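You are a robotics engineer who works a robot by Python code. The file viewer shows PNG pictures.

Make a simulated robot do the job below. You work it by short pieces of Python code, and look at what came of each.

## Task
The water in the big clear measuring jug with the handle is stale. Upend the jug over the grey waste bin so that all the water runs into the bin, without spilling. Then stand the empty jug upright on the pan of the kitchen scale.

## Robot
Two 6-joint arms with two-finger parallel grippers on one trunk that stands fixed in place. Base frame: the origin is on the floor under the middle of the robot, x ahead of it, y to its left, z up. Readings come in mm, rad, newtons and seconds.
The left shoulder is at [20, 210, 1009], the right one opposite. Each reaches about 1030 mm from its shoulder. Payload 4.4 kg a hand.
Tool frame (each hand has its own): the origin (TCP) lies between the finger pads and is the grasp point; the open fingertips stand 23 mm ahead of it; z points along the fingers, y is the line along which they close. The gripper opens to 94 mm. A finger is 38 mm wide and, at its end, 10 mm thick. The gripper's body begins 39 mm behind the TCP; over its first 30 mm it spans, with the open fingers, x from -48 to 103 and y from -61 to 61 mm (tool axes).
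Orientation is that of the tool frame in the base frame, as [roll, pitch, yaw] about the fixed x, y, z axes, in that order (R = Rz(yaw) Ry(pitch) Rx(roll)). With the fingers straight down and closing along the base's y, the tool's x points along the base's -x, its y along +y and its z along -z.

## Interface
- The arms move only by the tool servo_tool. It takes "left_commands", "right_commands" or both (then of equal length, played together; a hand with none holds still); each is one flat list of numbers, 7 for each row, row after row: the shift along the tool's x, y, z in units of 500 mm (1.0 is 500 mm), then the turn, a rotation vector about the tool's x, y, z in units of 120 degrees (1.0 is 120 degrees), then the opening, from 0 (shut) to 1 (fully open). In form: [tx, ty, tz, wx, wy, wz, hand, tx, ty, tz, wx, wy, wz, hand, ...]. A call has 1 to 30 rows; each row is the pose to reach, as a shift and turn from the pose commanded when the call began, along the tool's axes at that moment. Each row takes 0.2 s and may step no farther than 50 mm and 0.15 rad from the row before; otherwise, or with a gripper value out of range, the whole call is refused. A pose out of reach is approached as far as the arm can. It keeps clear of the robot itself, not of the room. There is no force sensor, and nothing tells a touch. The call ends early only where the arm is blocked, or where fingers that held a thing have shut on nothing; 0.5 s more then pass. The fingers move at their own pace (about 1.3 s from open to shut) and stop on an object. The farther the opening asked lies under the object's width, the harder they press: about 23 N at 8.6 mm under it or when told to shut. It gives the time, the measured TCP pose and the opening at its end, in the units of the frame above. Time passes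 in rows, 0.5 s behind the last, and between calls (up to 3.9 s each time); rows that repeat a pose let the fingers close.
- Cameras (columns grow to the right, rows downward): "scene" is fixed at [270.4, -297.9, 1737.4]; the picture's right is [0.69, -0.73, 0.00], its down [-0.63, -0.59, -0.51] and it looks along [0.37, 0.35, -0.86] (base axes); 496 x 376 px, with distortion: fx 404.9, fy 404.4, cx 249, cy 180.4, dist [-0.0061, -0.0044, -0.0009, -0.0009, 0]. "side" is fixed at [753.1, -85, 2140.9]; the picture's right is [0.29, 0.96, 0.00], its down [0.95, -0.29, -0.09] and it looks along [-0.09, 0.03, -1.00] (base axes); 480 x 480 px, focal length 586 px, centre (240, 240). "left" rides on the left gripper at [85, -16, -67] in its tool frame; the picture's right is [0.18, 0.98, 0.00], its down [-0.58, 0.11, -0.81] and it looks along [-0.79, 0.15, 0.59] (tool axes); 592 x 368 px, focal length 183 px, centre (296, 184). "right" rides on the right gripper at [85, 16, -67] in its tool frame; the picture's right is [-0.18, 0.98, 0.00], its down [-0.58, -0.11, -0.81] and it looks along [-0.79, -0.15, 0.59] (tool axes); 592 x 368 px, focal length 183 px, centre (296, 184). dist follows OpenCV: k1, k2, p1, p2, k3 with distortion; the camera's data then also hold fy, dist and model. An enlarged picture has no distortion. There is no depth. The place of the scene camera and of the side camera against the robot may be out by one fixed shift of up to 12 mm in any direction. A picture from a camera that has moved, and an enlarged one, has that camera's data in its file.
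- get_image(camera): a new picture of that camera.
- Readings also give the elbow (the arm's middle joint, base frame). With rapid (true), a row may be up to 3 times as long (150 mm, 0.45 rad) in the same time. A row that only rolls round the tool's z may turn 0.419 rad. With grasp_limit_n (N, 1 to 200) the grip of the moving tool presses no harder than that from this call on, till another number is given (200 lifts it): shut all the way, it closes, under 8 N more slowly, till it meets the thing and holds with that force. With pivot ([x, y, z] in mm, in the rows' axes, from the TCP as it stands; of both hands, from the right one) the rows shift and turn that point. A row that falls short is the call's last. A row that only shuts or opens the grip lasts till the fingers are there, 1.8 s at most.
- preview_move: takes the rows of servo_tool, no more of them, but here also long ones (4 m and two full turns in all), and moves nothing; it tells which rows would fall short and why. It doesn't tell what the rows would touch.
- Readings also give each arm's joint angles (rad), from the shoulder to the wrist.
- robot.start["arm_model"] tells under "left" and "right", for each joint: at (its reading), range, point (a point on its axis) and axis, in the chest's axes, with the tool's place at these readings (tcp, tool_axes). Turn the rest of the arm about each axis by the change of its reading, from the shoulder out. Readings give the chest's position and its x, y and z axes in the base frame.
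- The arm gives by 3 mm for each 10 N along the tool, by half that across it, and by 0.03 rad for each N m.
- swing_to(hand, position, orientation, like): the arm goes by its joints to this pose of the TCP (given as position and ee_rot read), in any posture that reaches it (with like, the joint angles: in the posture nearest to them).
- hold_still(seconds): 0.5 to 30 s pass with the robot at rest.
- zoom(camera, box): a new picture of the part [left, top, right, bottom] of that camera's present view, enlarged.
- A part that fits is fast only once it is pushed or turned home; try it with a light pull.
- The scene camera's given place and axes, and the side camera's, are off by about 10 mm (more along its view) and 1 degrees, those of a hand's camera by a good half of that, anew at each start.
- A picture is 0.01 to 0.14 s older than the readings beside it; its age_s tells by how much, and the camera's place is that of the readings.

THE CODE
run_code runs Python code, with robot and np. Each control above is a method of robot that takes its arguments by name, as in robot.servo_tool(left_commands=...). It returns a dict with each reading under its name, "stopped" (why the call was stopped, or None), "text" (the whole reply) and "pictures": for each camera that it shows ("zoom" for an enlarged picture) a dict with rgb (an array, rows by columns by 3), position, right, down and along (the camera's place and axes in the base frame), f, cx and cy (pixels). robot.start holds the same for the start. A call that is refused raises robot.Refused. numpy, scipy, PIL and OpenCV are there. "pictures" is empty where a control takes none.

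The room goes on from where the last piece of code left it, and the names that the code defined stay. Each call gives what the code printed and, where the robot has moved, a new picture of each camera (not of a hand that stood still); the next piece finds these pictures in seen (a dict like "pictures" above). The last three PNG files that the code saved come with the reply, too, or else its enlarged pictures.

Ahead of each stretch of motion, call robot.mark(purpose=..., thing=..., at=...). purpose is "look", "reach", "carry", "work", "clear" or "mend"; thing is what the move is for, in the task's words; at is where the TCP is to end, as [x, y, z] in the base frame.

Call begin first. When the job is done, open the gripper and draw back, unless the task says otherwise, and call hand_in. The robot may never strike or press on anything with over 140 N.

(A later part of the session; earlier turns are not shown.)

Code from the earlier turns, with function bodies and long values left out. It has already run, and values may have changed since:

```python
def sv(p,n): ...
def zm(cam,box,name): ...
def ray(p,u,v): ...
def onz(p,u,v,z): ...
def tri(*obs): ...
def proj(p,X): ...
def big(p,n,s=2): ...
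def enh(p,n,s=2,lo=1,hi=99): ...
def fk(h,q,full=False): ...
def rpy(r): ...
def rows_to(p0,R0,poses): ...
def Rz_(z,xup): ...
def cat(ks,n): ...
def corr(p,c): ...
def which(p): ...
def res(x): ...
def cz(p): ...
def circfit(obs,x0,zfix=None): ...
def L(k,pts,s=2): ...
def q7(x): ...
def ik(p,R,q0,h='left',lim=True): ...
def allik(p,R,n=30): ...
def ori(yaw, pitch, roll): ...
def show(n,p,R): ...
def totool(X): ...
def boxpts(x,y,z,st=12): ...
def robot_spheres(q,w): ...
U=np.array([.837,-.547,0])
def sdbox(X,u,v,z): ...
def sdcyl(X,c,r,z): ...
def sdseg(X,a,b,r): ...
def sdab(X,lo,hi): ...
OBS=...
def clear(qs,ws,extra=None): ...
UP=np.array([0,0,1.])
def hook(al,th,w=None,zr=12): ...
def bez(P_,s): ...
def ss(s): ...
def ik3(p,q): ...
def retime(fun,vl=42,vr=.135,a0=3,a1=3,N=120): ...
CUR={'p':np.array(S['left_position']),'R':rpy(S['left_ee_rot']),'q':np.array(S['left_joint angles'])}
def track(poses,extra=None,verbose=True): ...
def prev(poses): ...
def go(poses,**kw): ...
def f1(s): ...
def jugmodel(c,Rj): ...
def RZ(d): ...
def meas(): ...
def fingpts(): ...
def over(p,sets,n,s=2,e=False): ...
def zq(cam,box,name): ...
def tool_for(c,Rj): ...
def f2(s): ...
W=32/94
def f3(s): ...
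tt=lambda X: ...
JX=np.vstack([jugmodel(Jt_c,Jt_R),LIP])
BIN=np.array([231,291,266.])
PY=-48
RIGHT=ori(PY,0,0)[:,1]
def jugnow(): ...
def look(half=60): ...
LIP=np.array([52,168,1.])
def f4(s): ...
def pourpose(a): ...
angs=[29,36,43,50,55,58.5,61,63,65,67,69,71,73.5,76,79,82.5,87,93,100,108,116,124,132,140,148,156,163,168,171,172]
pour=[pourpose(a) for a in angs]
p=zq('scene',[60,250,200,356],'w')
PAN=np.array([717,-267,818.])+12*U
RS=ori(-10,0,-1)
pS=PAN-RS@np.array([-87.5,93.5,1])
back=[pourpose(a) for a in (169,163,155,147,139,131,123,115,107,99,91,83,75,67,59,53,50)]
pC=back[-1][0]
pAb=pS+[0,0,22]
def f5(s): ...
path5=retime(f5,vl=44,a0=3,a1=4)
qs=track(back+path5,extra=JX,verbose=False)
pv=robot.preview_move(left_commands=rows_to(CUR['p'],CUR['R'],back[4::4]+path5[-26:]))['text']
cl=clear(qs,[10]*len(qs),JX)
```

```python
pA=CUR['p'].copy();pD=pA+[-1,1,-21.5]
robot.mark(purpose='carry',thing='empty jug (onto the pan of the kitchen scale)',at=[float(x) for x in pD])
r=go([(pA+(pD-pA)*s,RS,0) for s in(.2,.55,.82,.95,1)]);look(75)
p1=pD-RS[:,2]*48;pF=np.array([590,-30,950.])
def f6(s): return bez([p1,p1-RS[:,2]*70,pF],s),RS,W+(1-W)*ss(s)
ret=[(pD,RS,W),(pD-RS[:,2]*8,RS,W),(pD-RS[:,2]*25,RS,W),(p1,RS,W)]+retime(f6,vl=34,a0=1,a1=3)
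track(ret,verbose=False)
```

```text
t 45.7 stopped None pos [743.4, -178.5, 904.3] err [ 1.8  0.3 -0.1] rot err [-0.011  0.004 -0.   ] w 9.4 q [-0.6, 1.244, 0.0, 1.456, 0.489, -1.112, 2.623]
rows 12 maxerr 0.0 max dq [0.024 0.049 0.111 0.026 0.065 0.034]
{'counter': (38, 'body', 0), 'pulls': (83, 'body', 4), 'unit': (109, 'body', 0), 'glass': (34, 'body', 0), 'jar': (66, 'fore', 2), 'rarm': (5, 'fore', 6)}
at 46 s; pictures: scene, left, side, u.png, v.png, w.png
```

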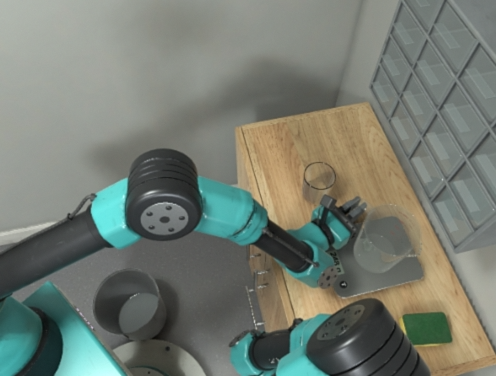

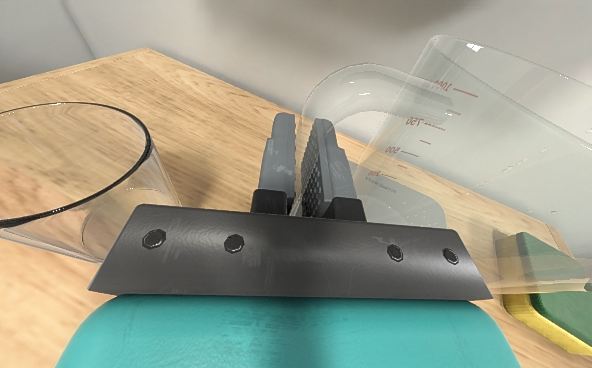

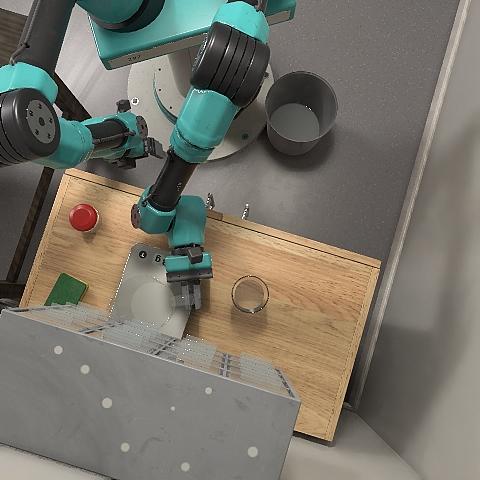

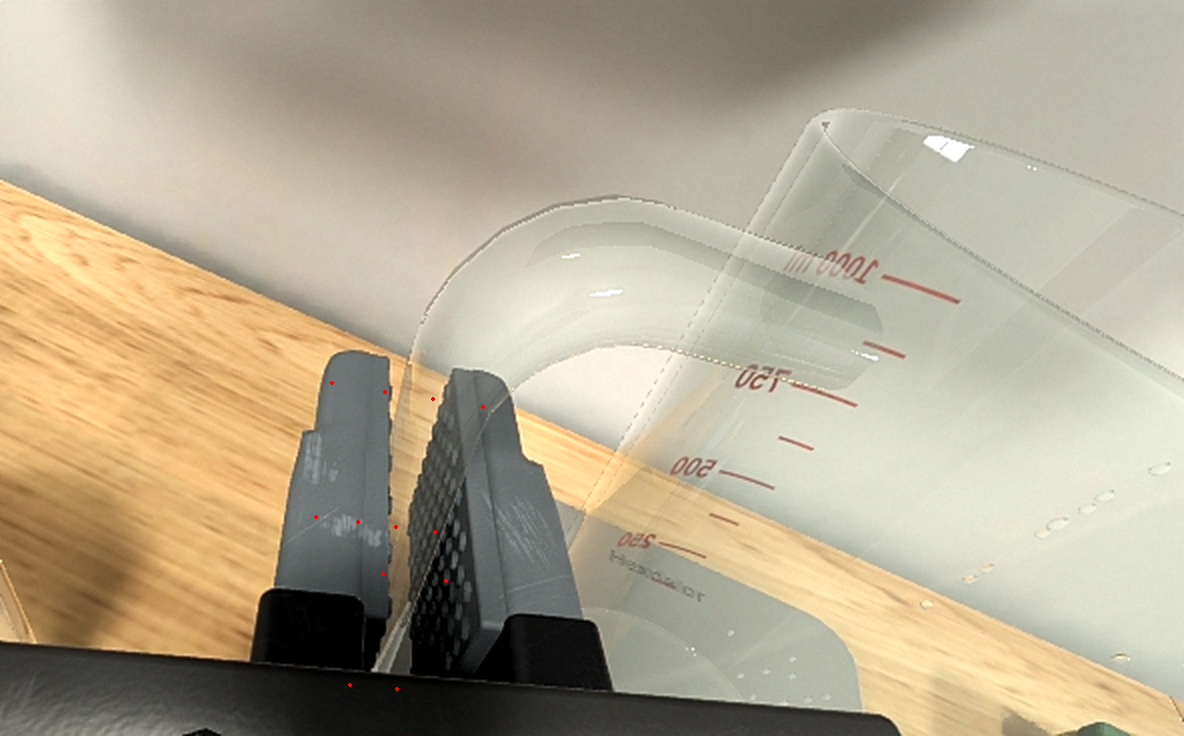

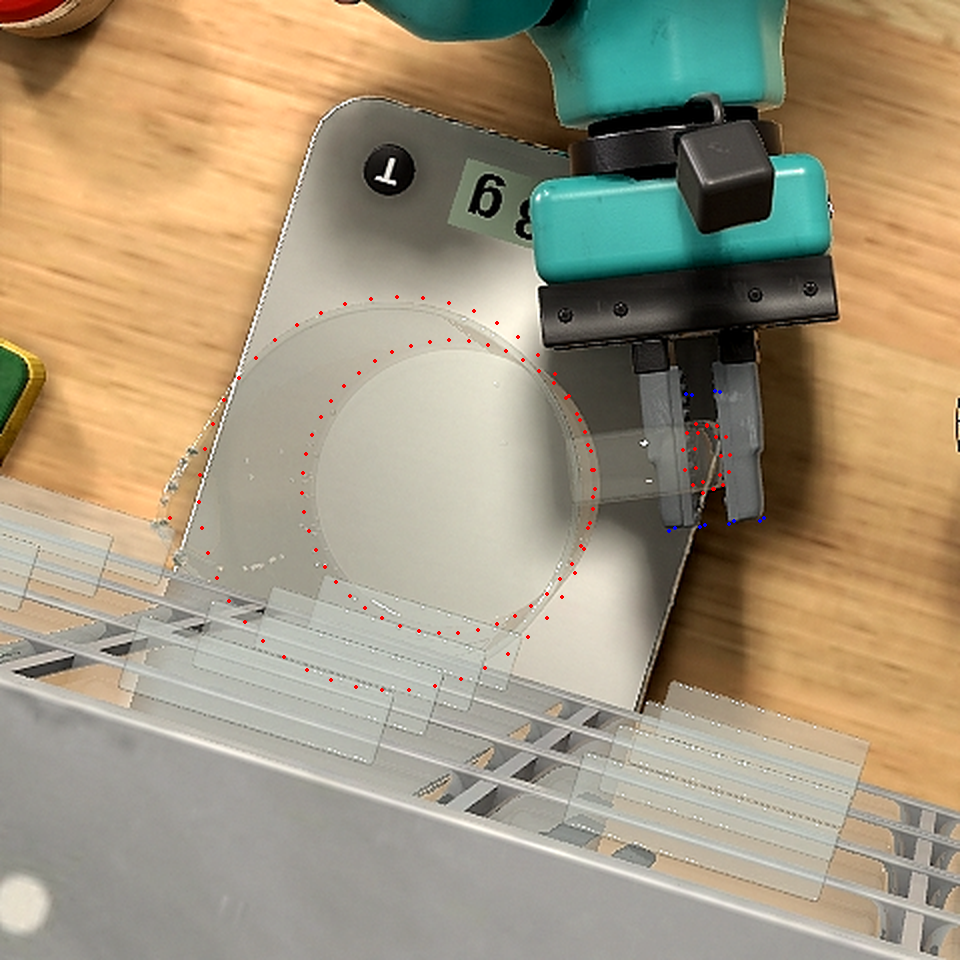

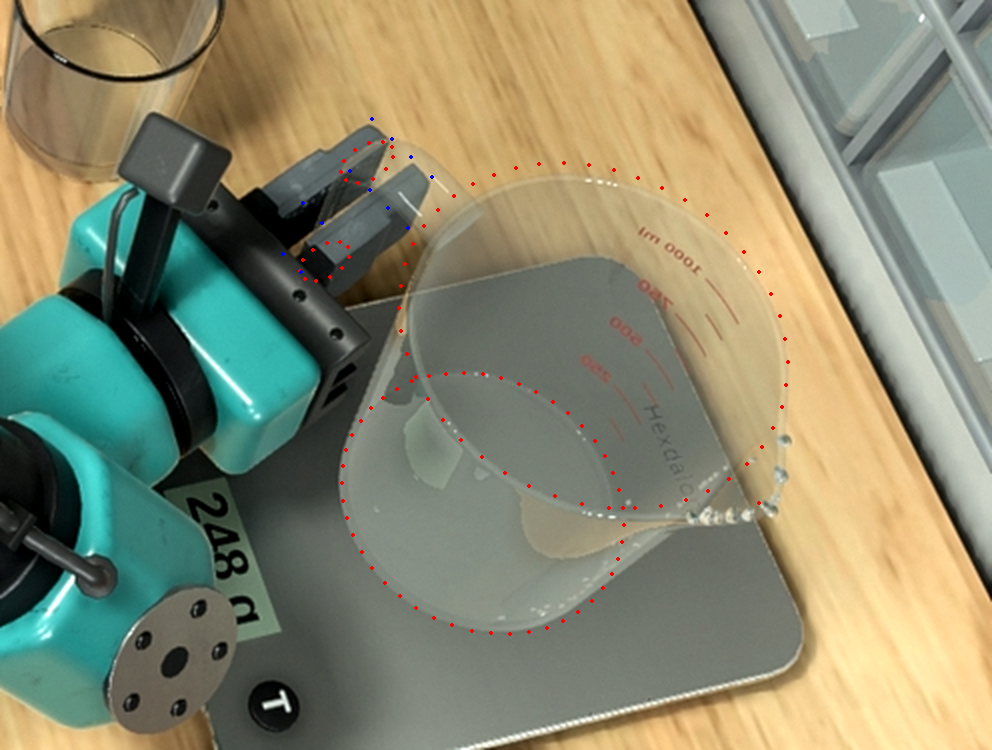

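```python
T_,R_,_=meas();J3=T_+R_@[-86,94,3]
OBS['jugo']=lambda X:sdcyl(X,J3[:2],58,(818,963))
OBS['hand']=lambda X:np.minimum(*[sdseg(X,T_+R_@[-50,0,z],T_+R_@[45,0,z],5) for z in(-4,8)])
p1=pD-RS[:,2]*40;pF=np.array([610,-20,960.])
def f6(s): return bez([p1,p1-RS[:,2]*30+[0,8,4],[630,-90,945],pF],s),ori(-10-14*(1-(1-s)**3),0,-1),W+(1-W)*ss(s)
ret=[(pD,RS,W),(pD-RS[:,2]*7,RS,W),(pD-RS[:,2]*22,RS,W),(p1,RS,W)]+retime(f6,vl=34,a0=2,a1=3)
track(ret);prev(ret)
```

```text
[[ 741.56 -178.82  904.35   -0.6     1.24    1.46    0.49   -1.12    2.61    0.  ]
 [ 734.66 -177.61  904.35   -0.61    1.24    1.48    0.49   -1.13    2.62    0.  ]
 [ 719.89 -175.    904.35   -0.62    1.22    1.53    0.5    -1.17    2.63    0.  ]
 [ 702.17 -171.88  904.35   -0.63    1.21    1.59    0.5    -1.21    2.65    0.  ]
 [ 698.01 -169.7   905.11   -0.63    1.2     1.62    0.46   -1.21    2.67    0.  ]
 [ 685.24 -159.76  909.33   -0.61    1.16    1.71    0.37   -1.22    2.73    0.  ]
 [ 665.94 -137.35  919.37   -0.59    1.1     1.84    0.26   -1.26    2.78    0.  ]
 [ 649.81 -112.74  929.92   -0.56    1.04    1.95    0.2    -1.29    2.8     0.  ]
 [ 635.81  -86.71  940.11   -0.54    0.99    2.04    0.15   -1.32    2.82    0.  ]
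 [ 623.64  -59.47  949.45   -0.51    0.94    2.12    0.11   -1.35    2.83    0.  ]
 [ 615.93  -38.85  955.46   -0.48    0.9     2.17    0.09   -1.36    2.83    0.  ]
 [ 611.63  -25.55  958.77   -0.46    0.88    2.2     0.07   -1.37    2.83    0.  ]
 [ 610.    -20.    960.     -0.46    0.88    2.21    0.06   -1.38    2.83    0.  ]]
rows 13 maxerr 0.0 max dq [0.03  0.061 0.129 0.105 0.04  0.053]
{'counter': (38, 'body', 0), 'pulls': (87, 'body', 5), 'unit': (109, 'body', 0), 'glass': (34, 'body', 0), 'jar': (66, 'fore', 2), 'rarm': (39, 'j6', 5), 'jugo': (-2, 'body', 0), 'hand': (10, 'fing', 0)}
every row is in reach
at 46 s; pictures: scene, side
```

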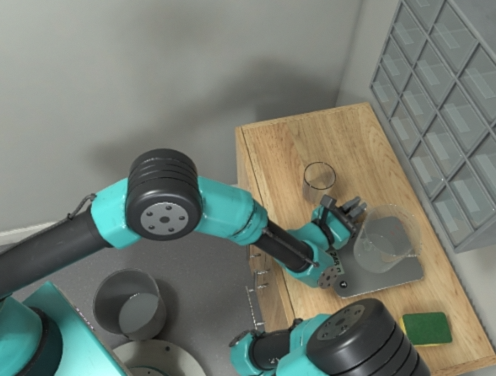

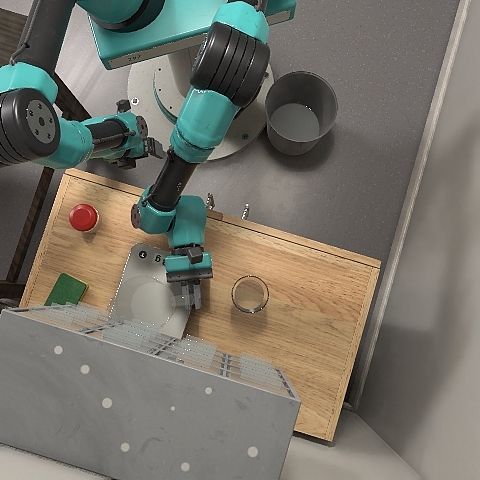

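```python
robot.mark(purpose='clear',thing='empty jug on the kitchen scale',at=[float(x) for x in pF])
r=go(ret)
big(zq('scene',[295,185,455,306],'w'),'w.png')
big(zq('side',[220,30,400,210],'v'),'v.png')
big(zq('side',[40,180,290,430],'u'),'u.png')
```

```text
t 49.1 stopped None pos [611.0, -20.3, 960.4] err [ 1.  -0.3  0.4] rot err [-0.004  0.002  0.003] w 92.7 q [-0.457, 0.874, 0.0, 2.21, 0.065, -1.372, 2.836]
at 49 s; pictures: scene, left, side, w.png, v.png, u.png
```

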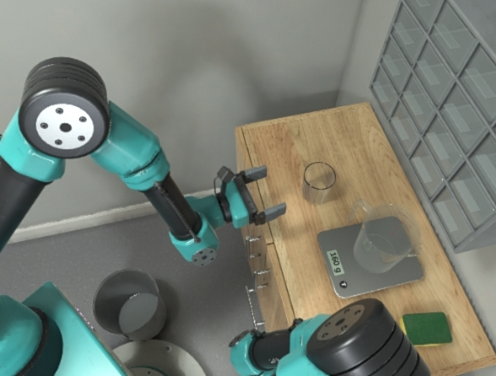

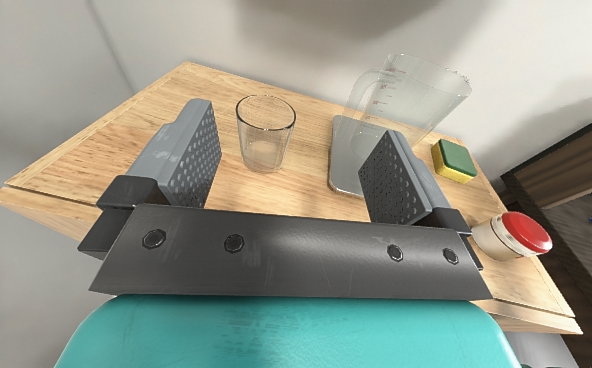

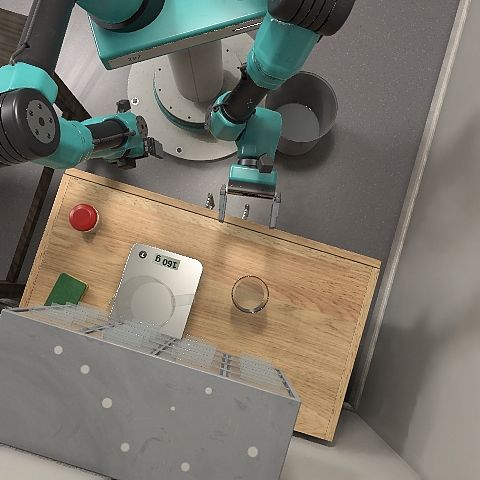

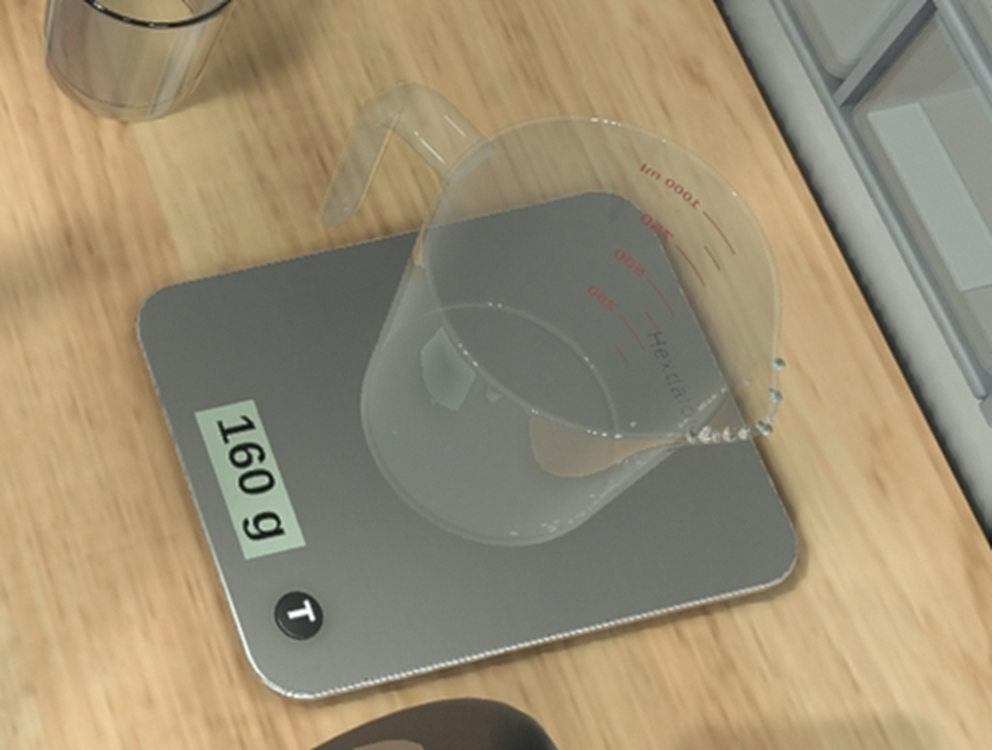

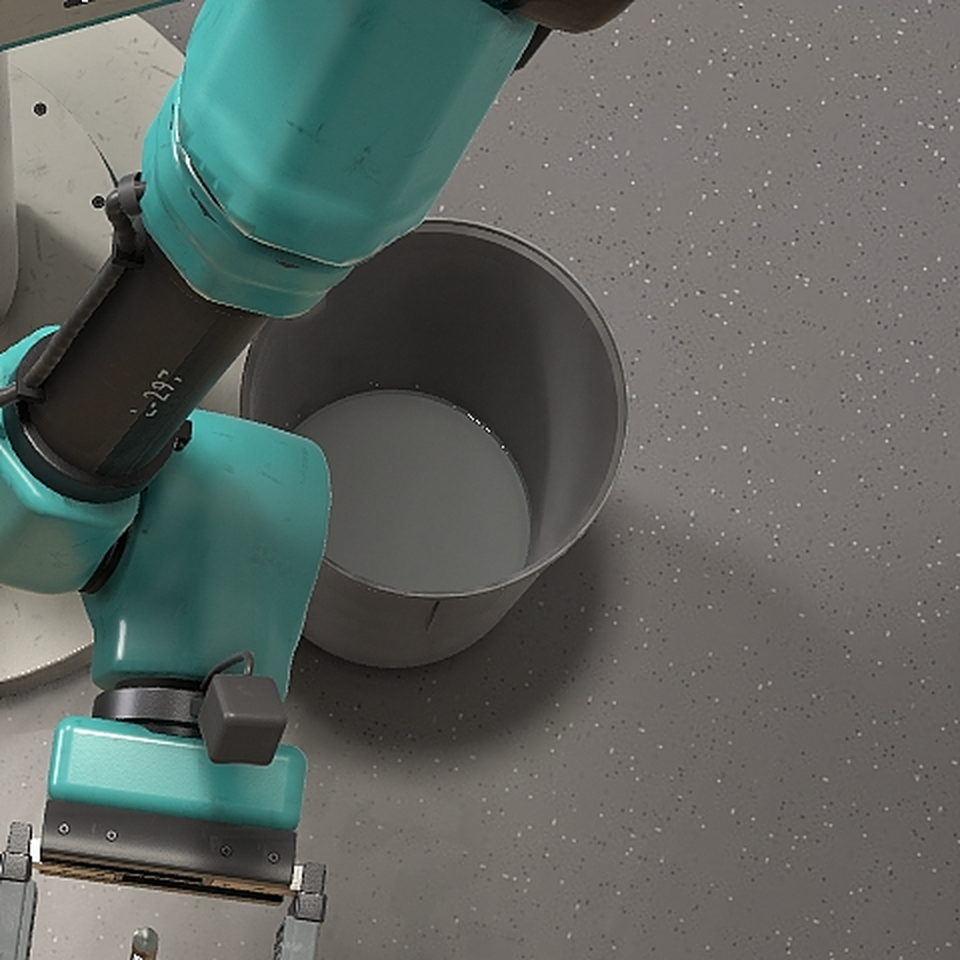

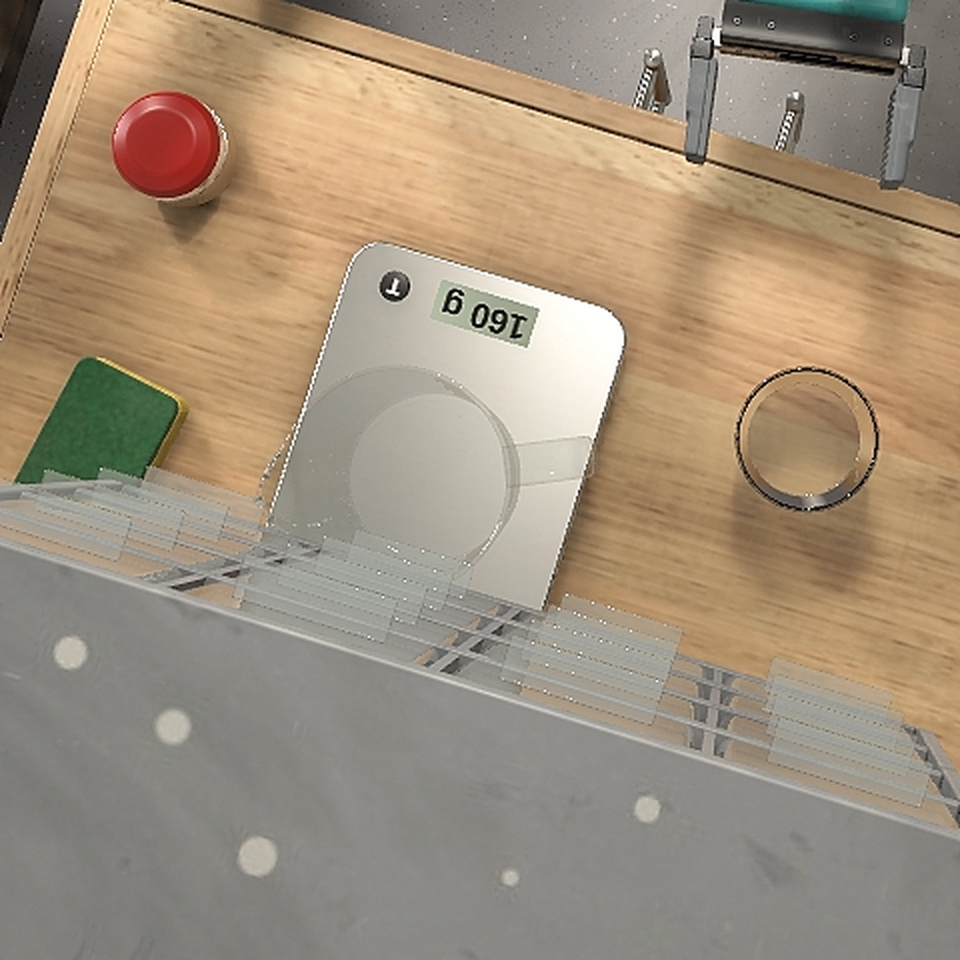

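Request:
hand_in()

```text
Handed in.
```

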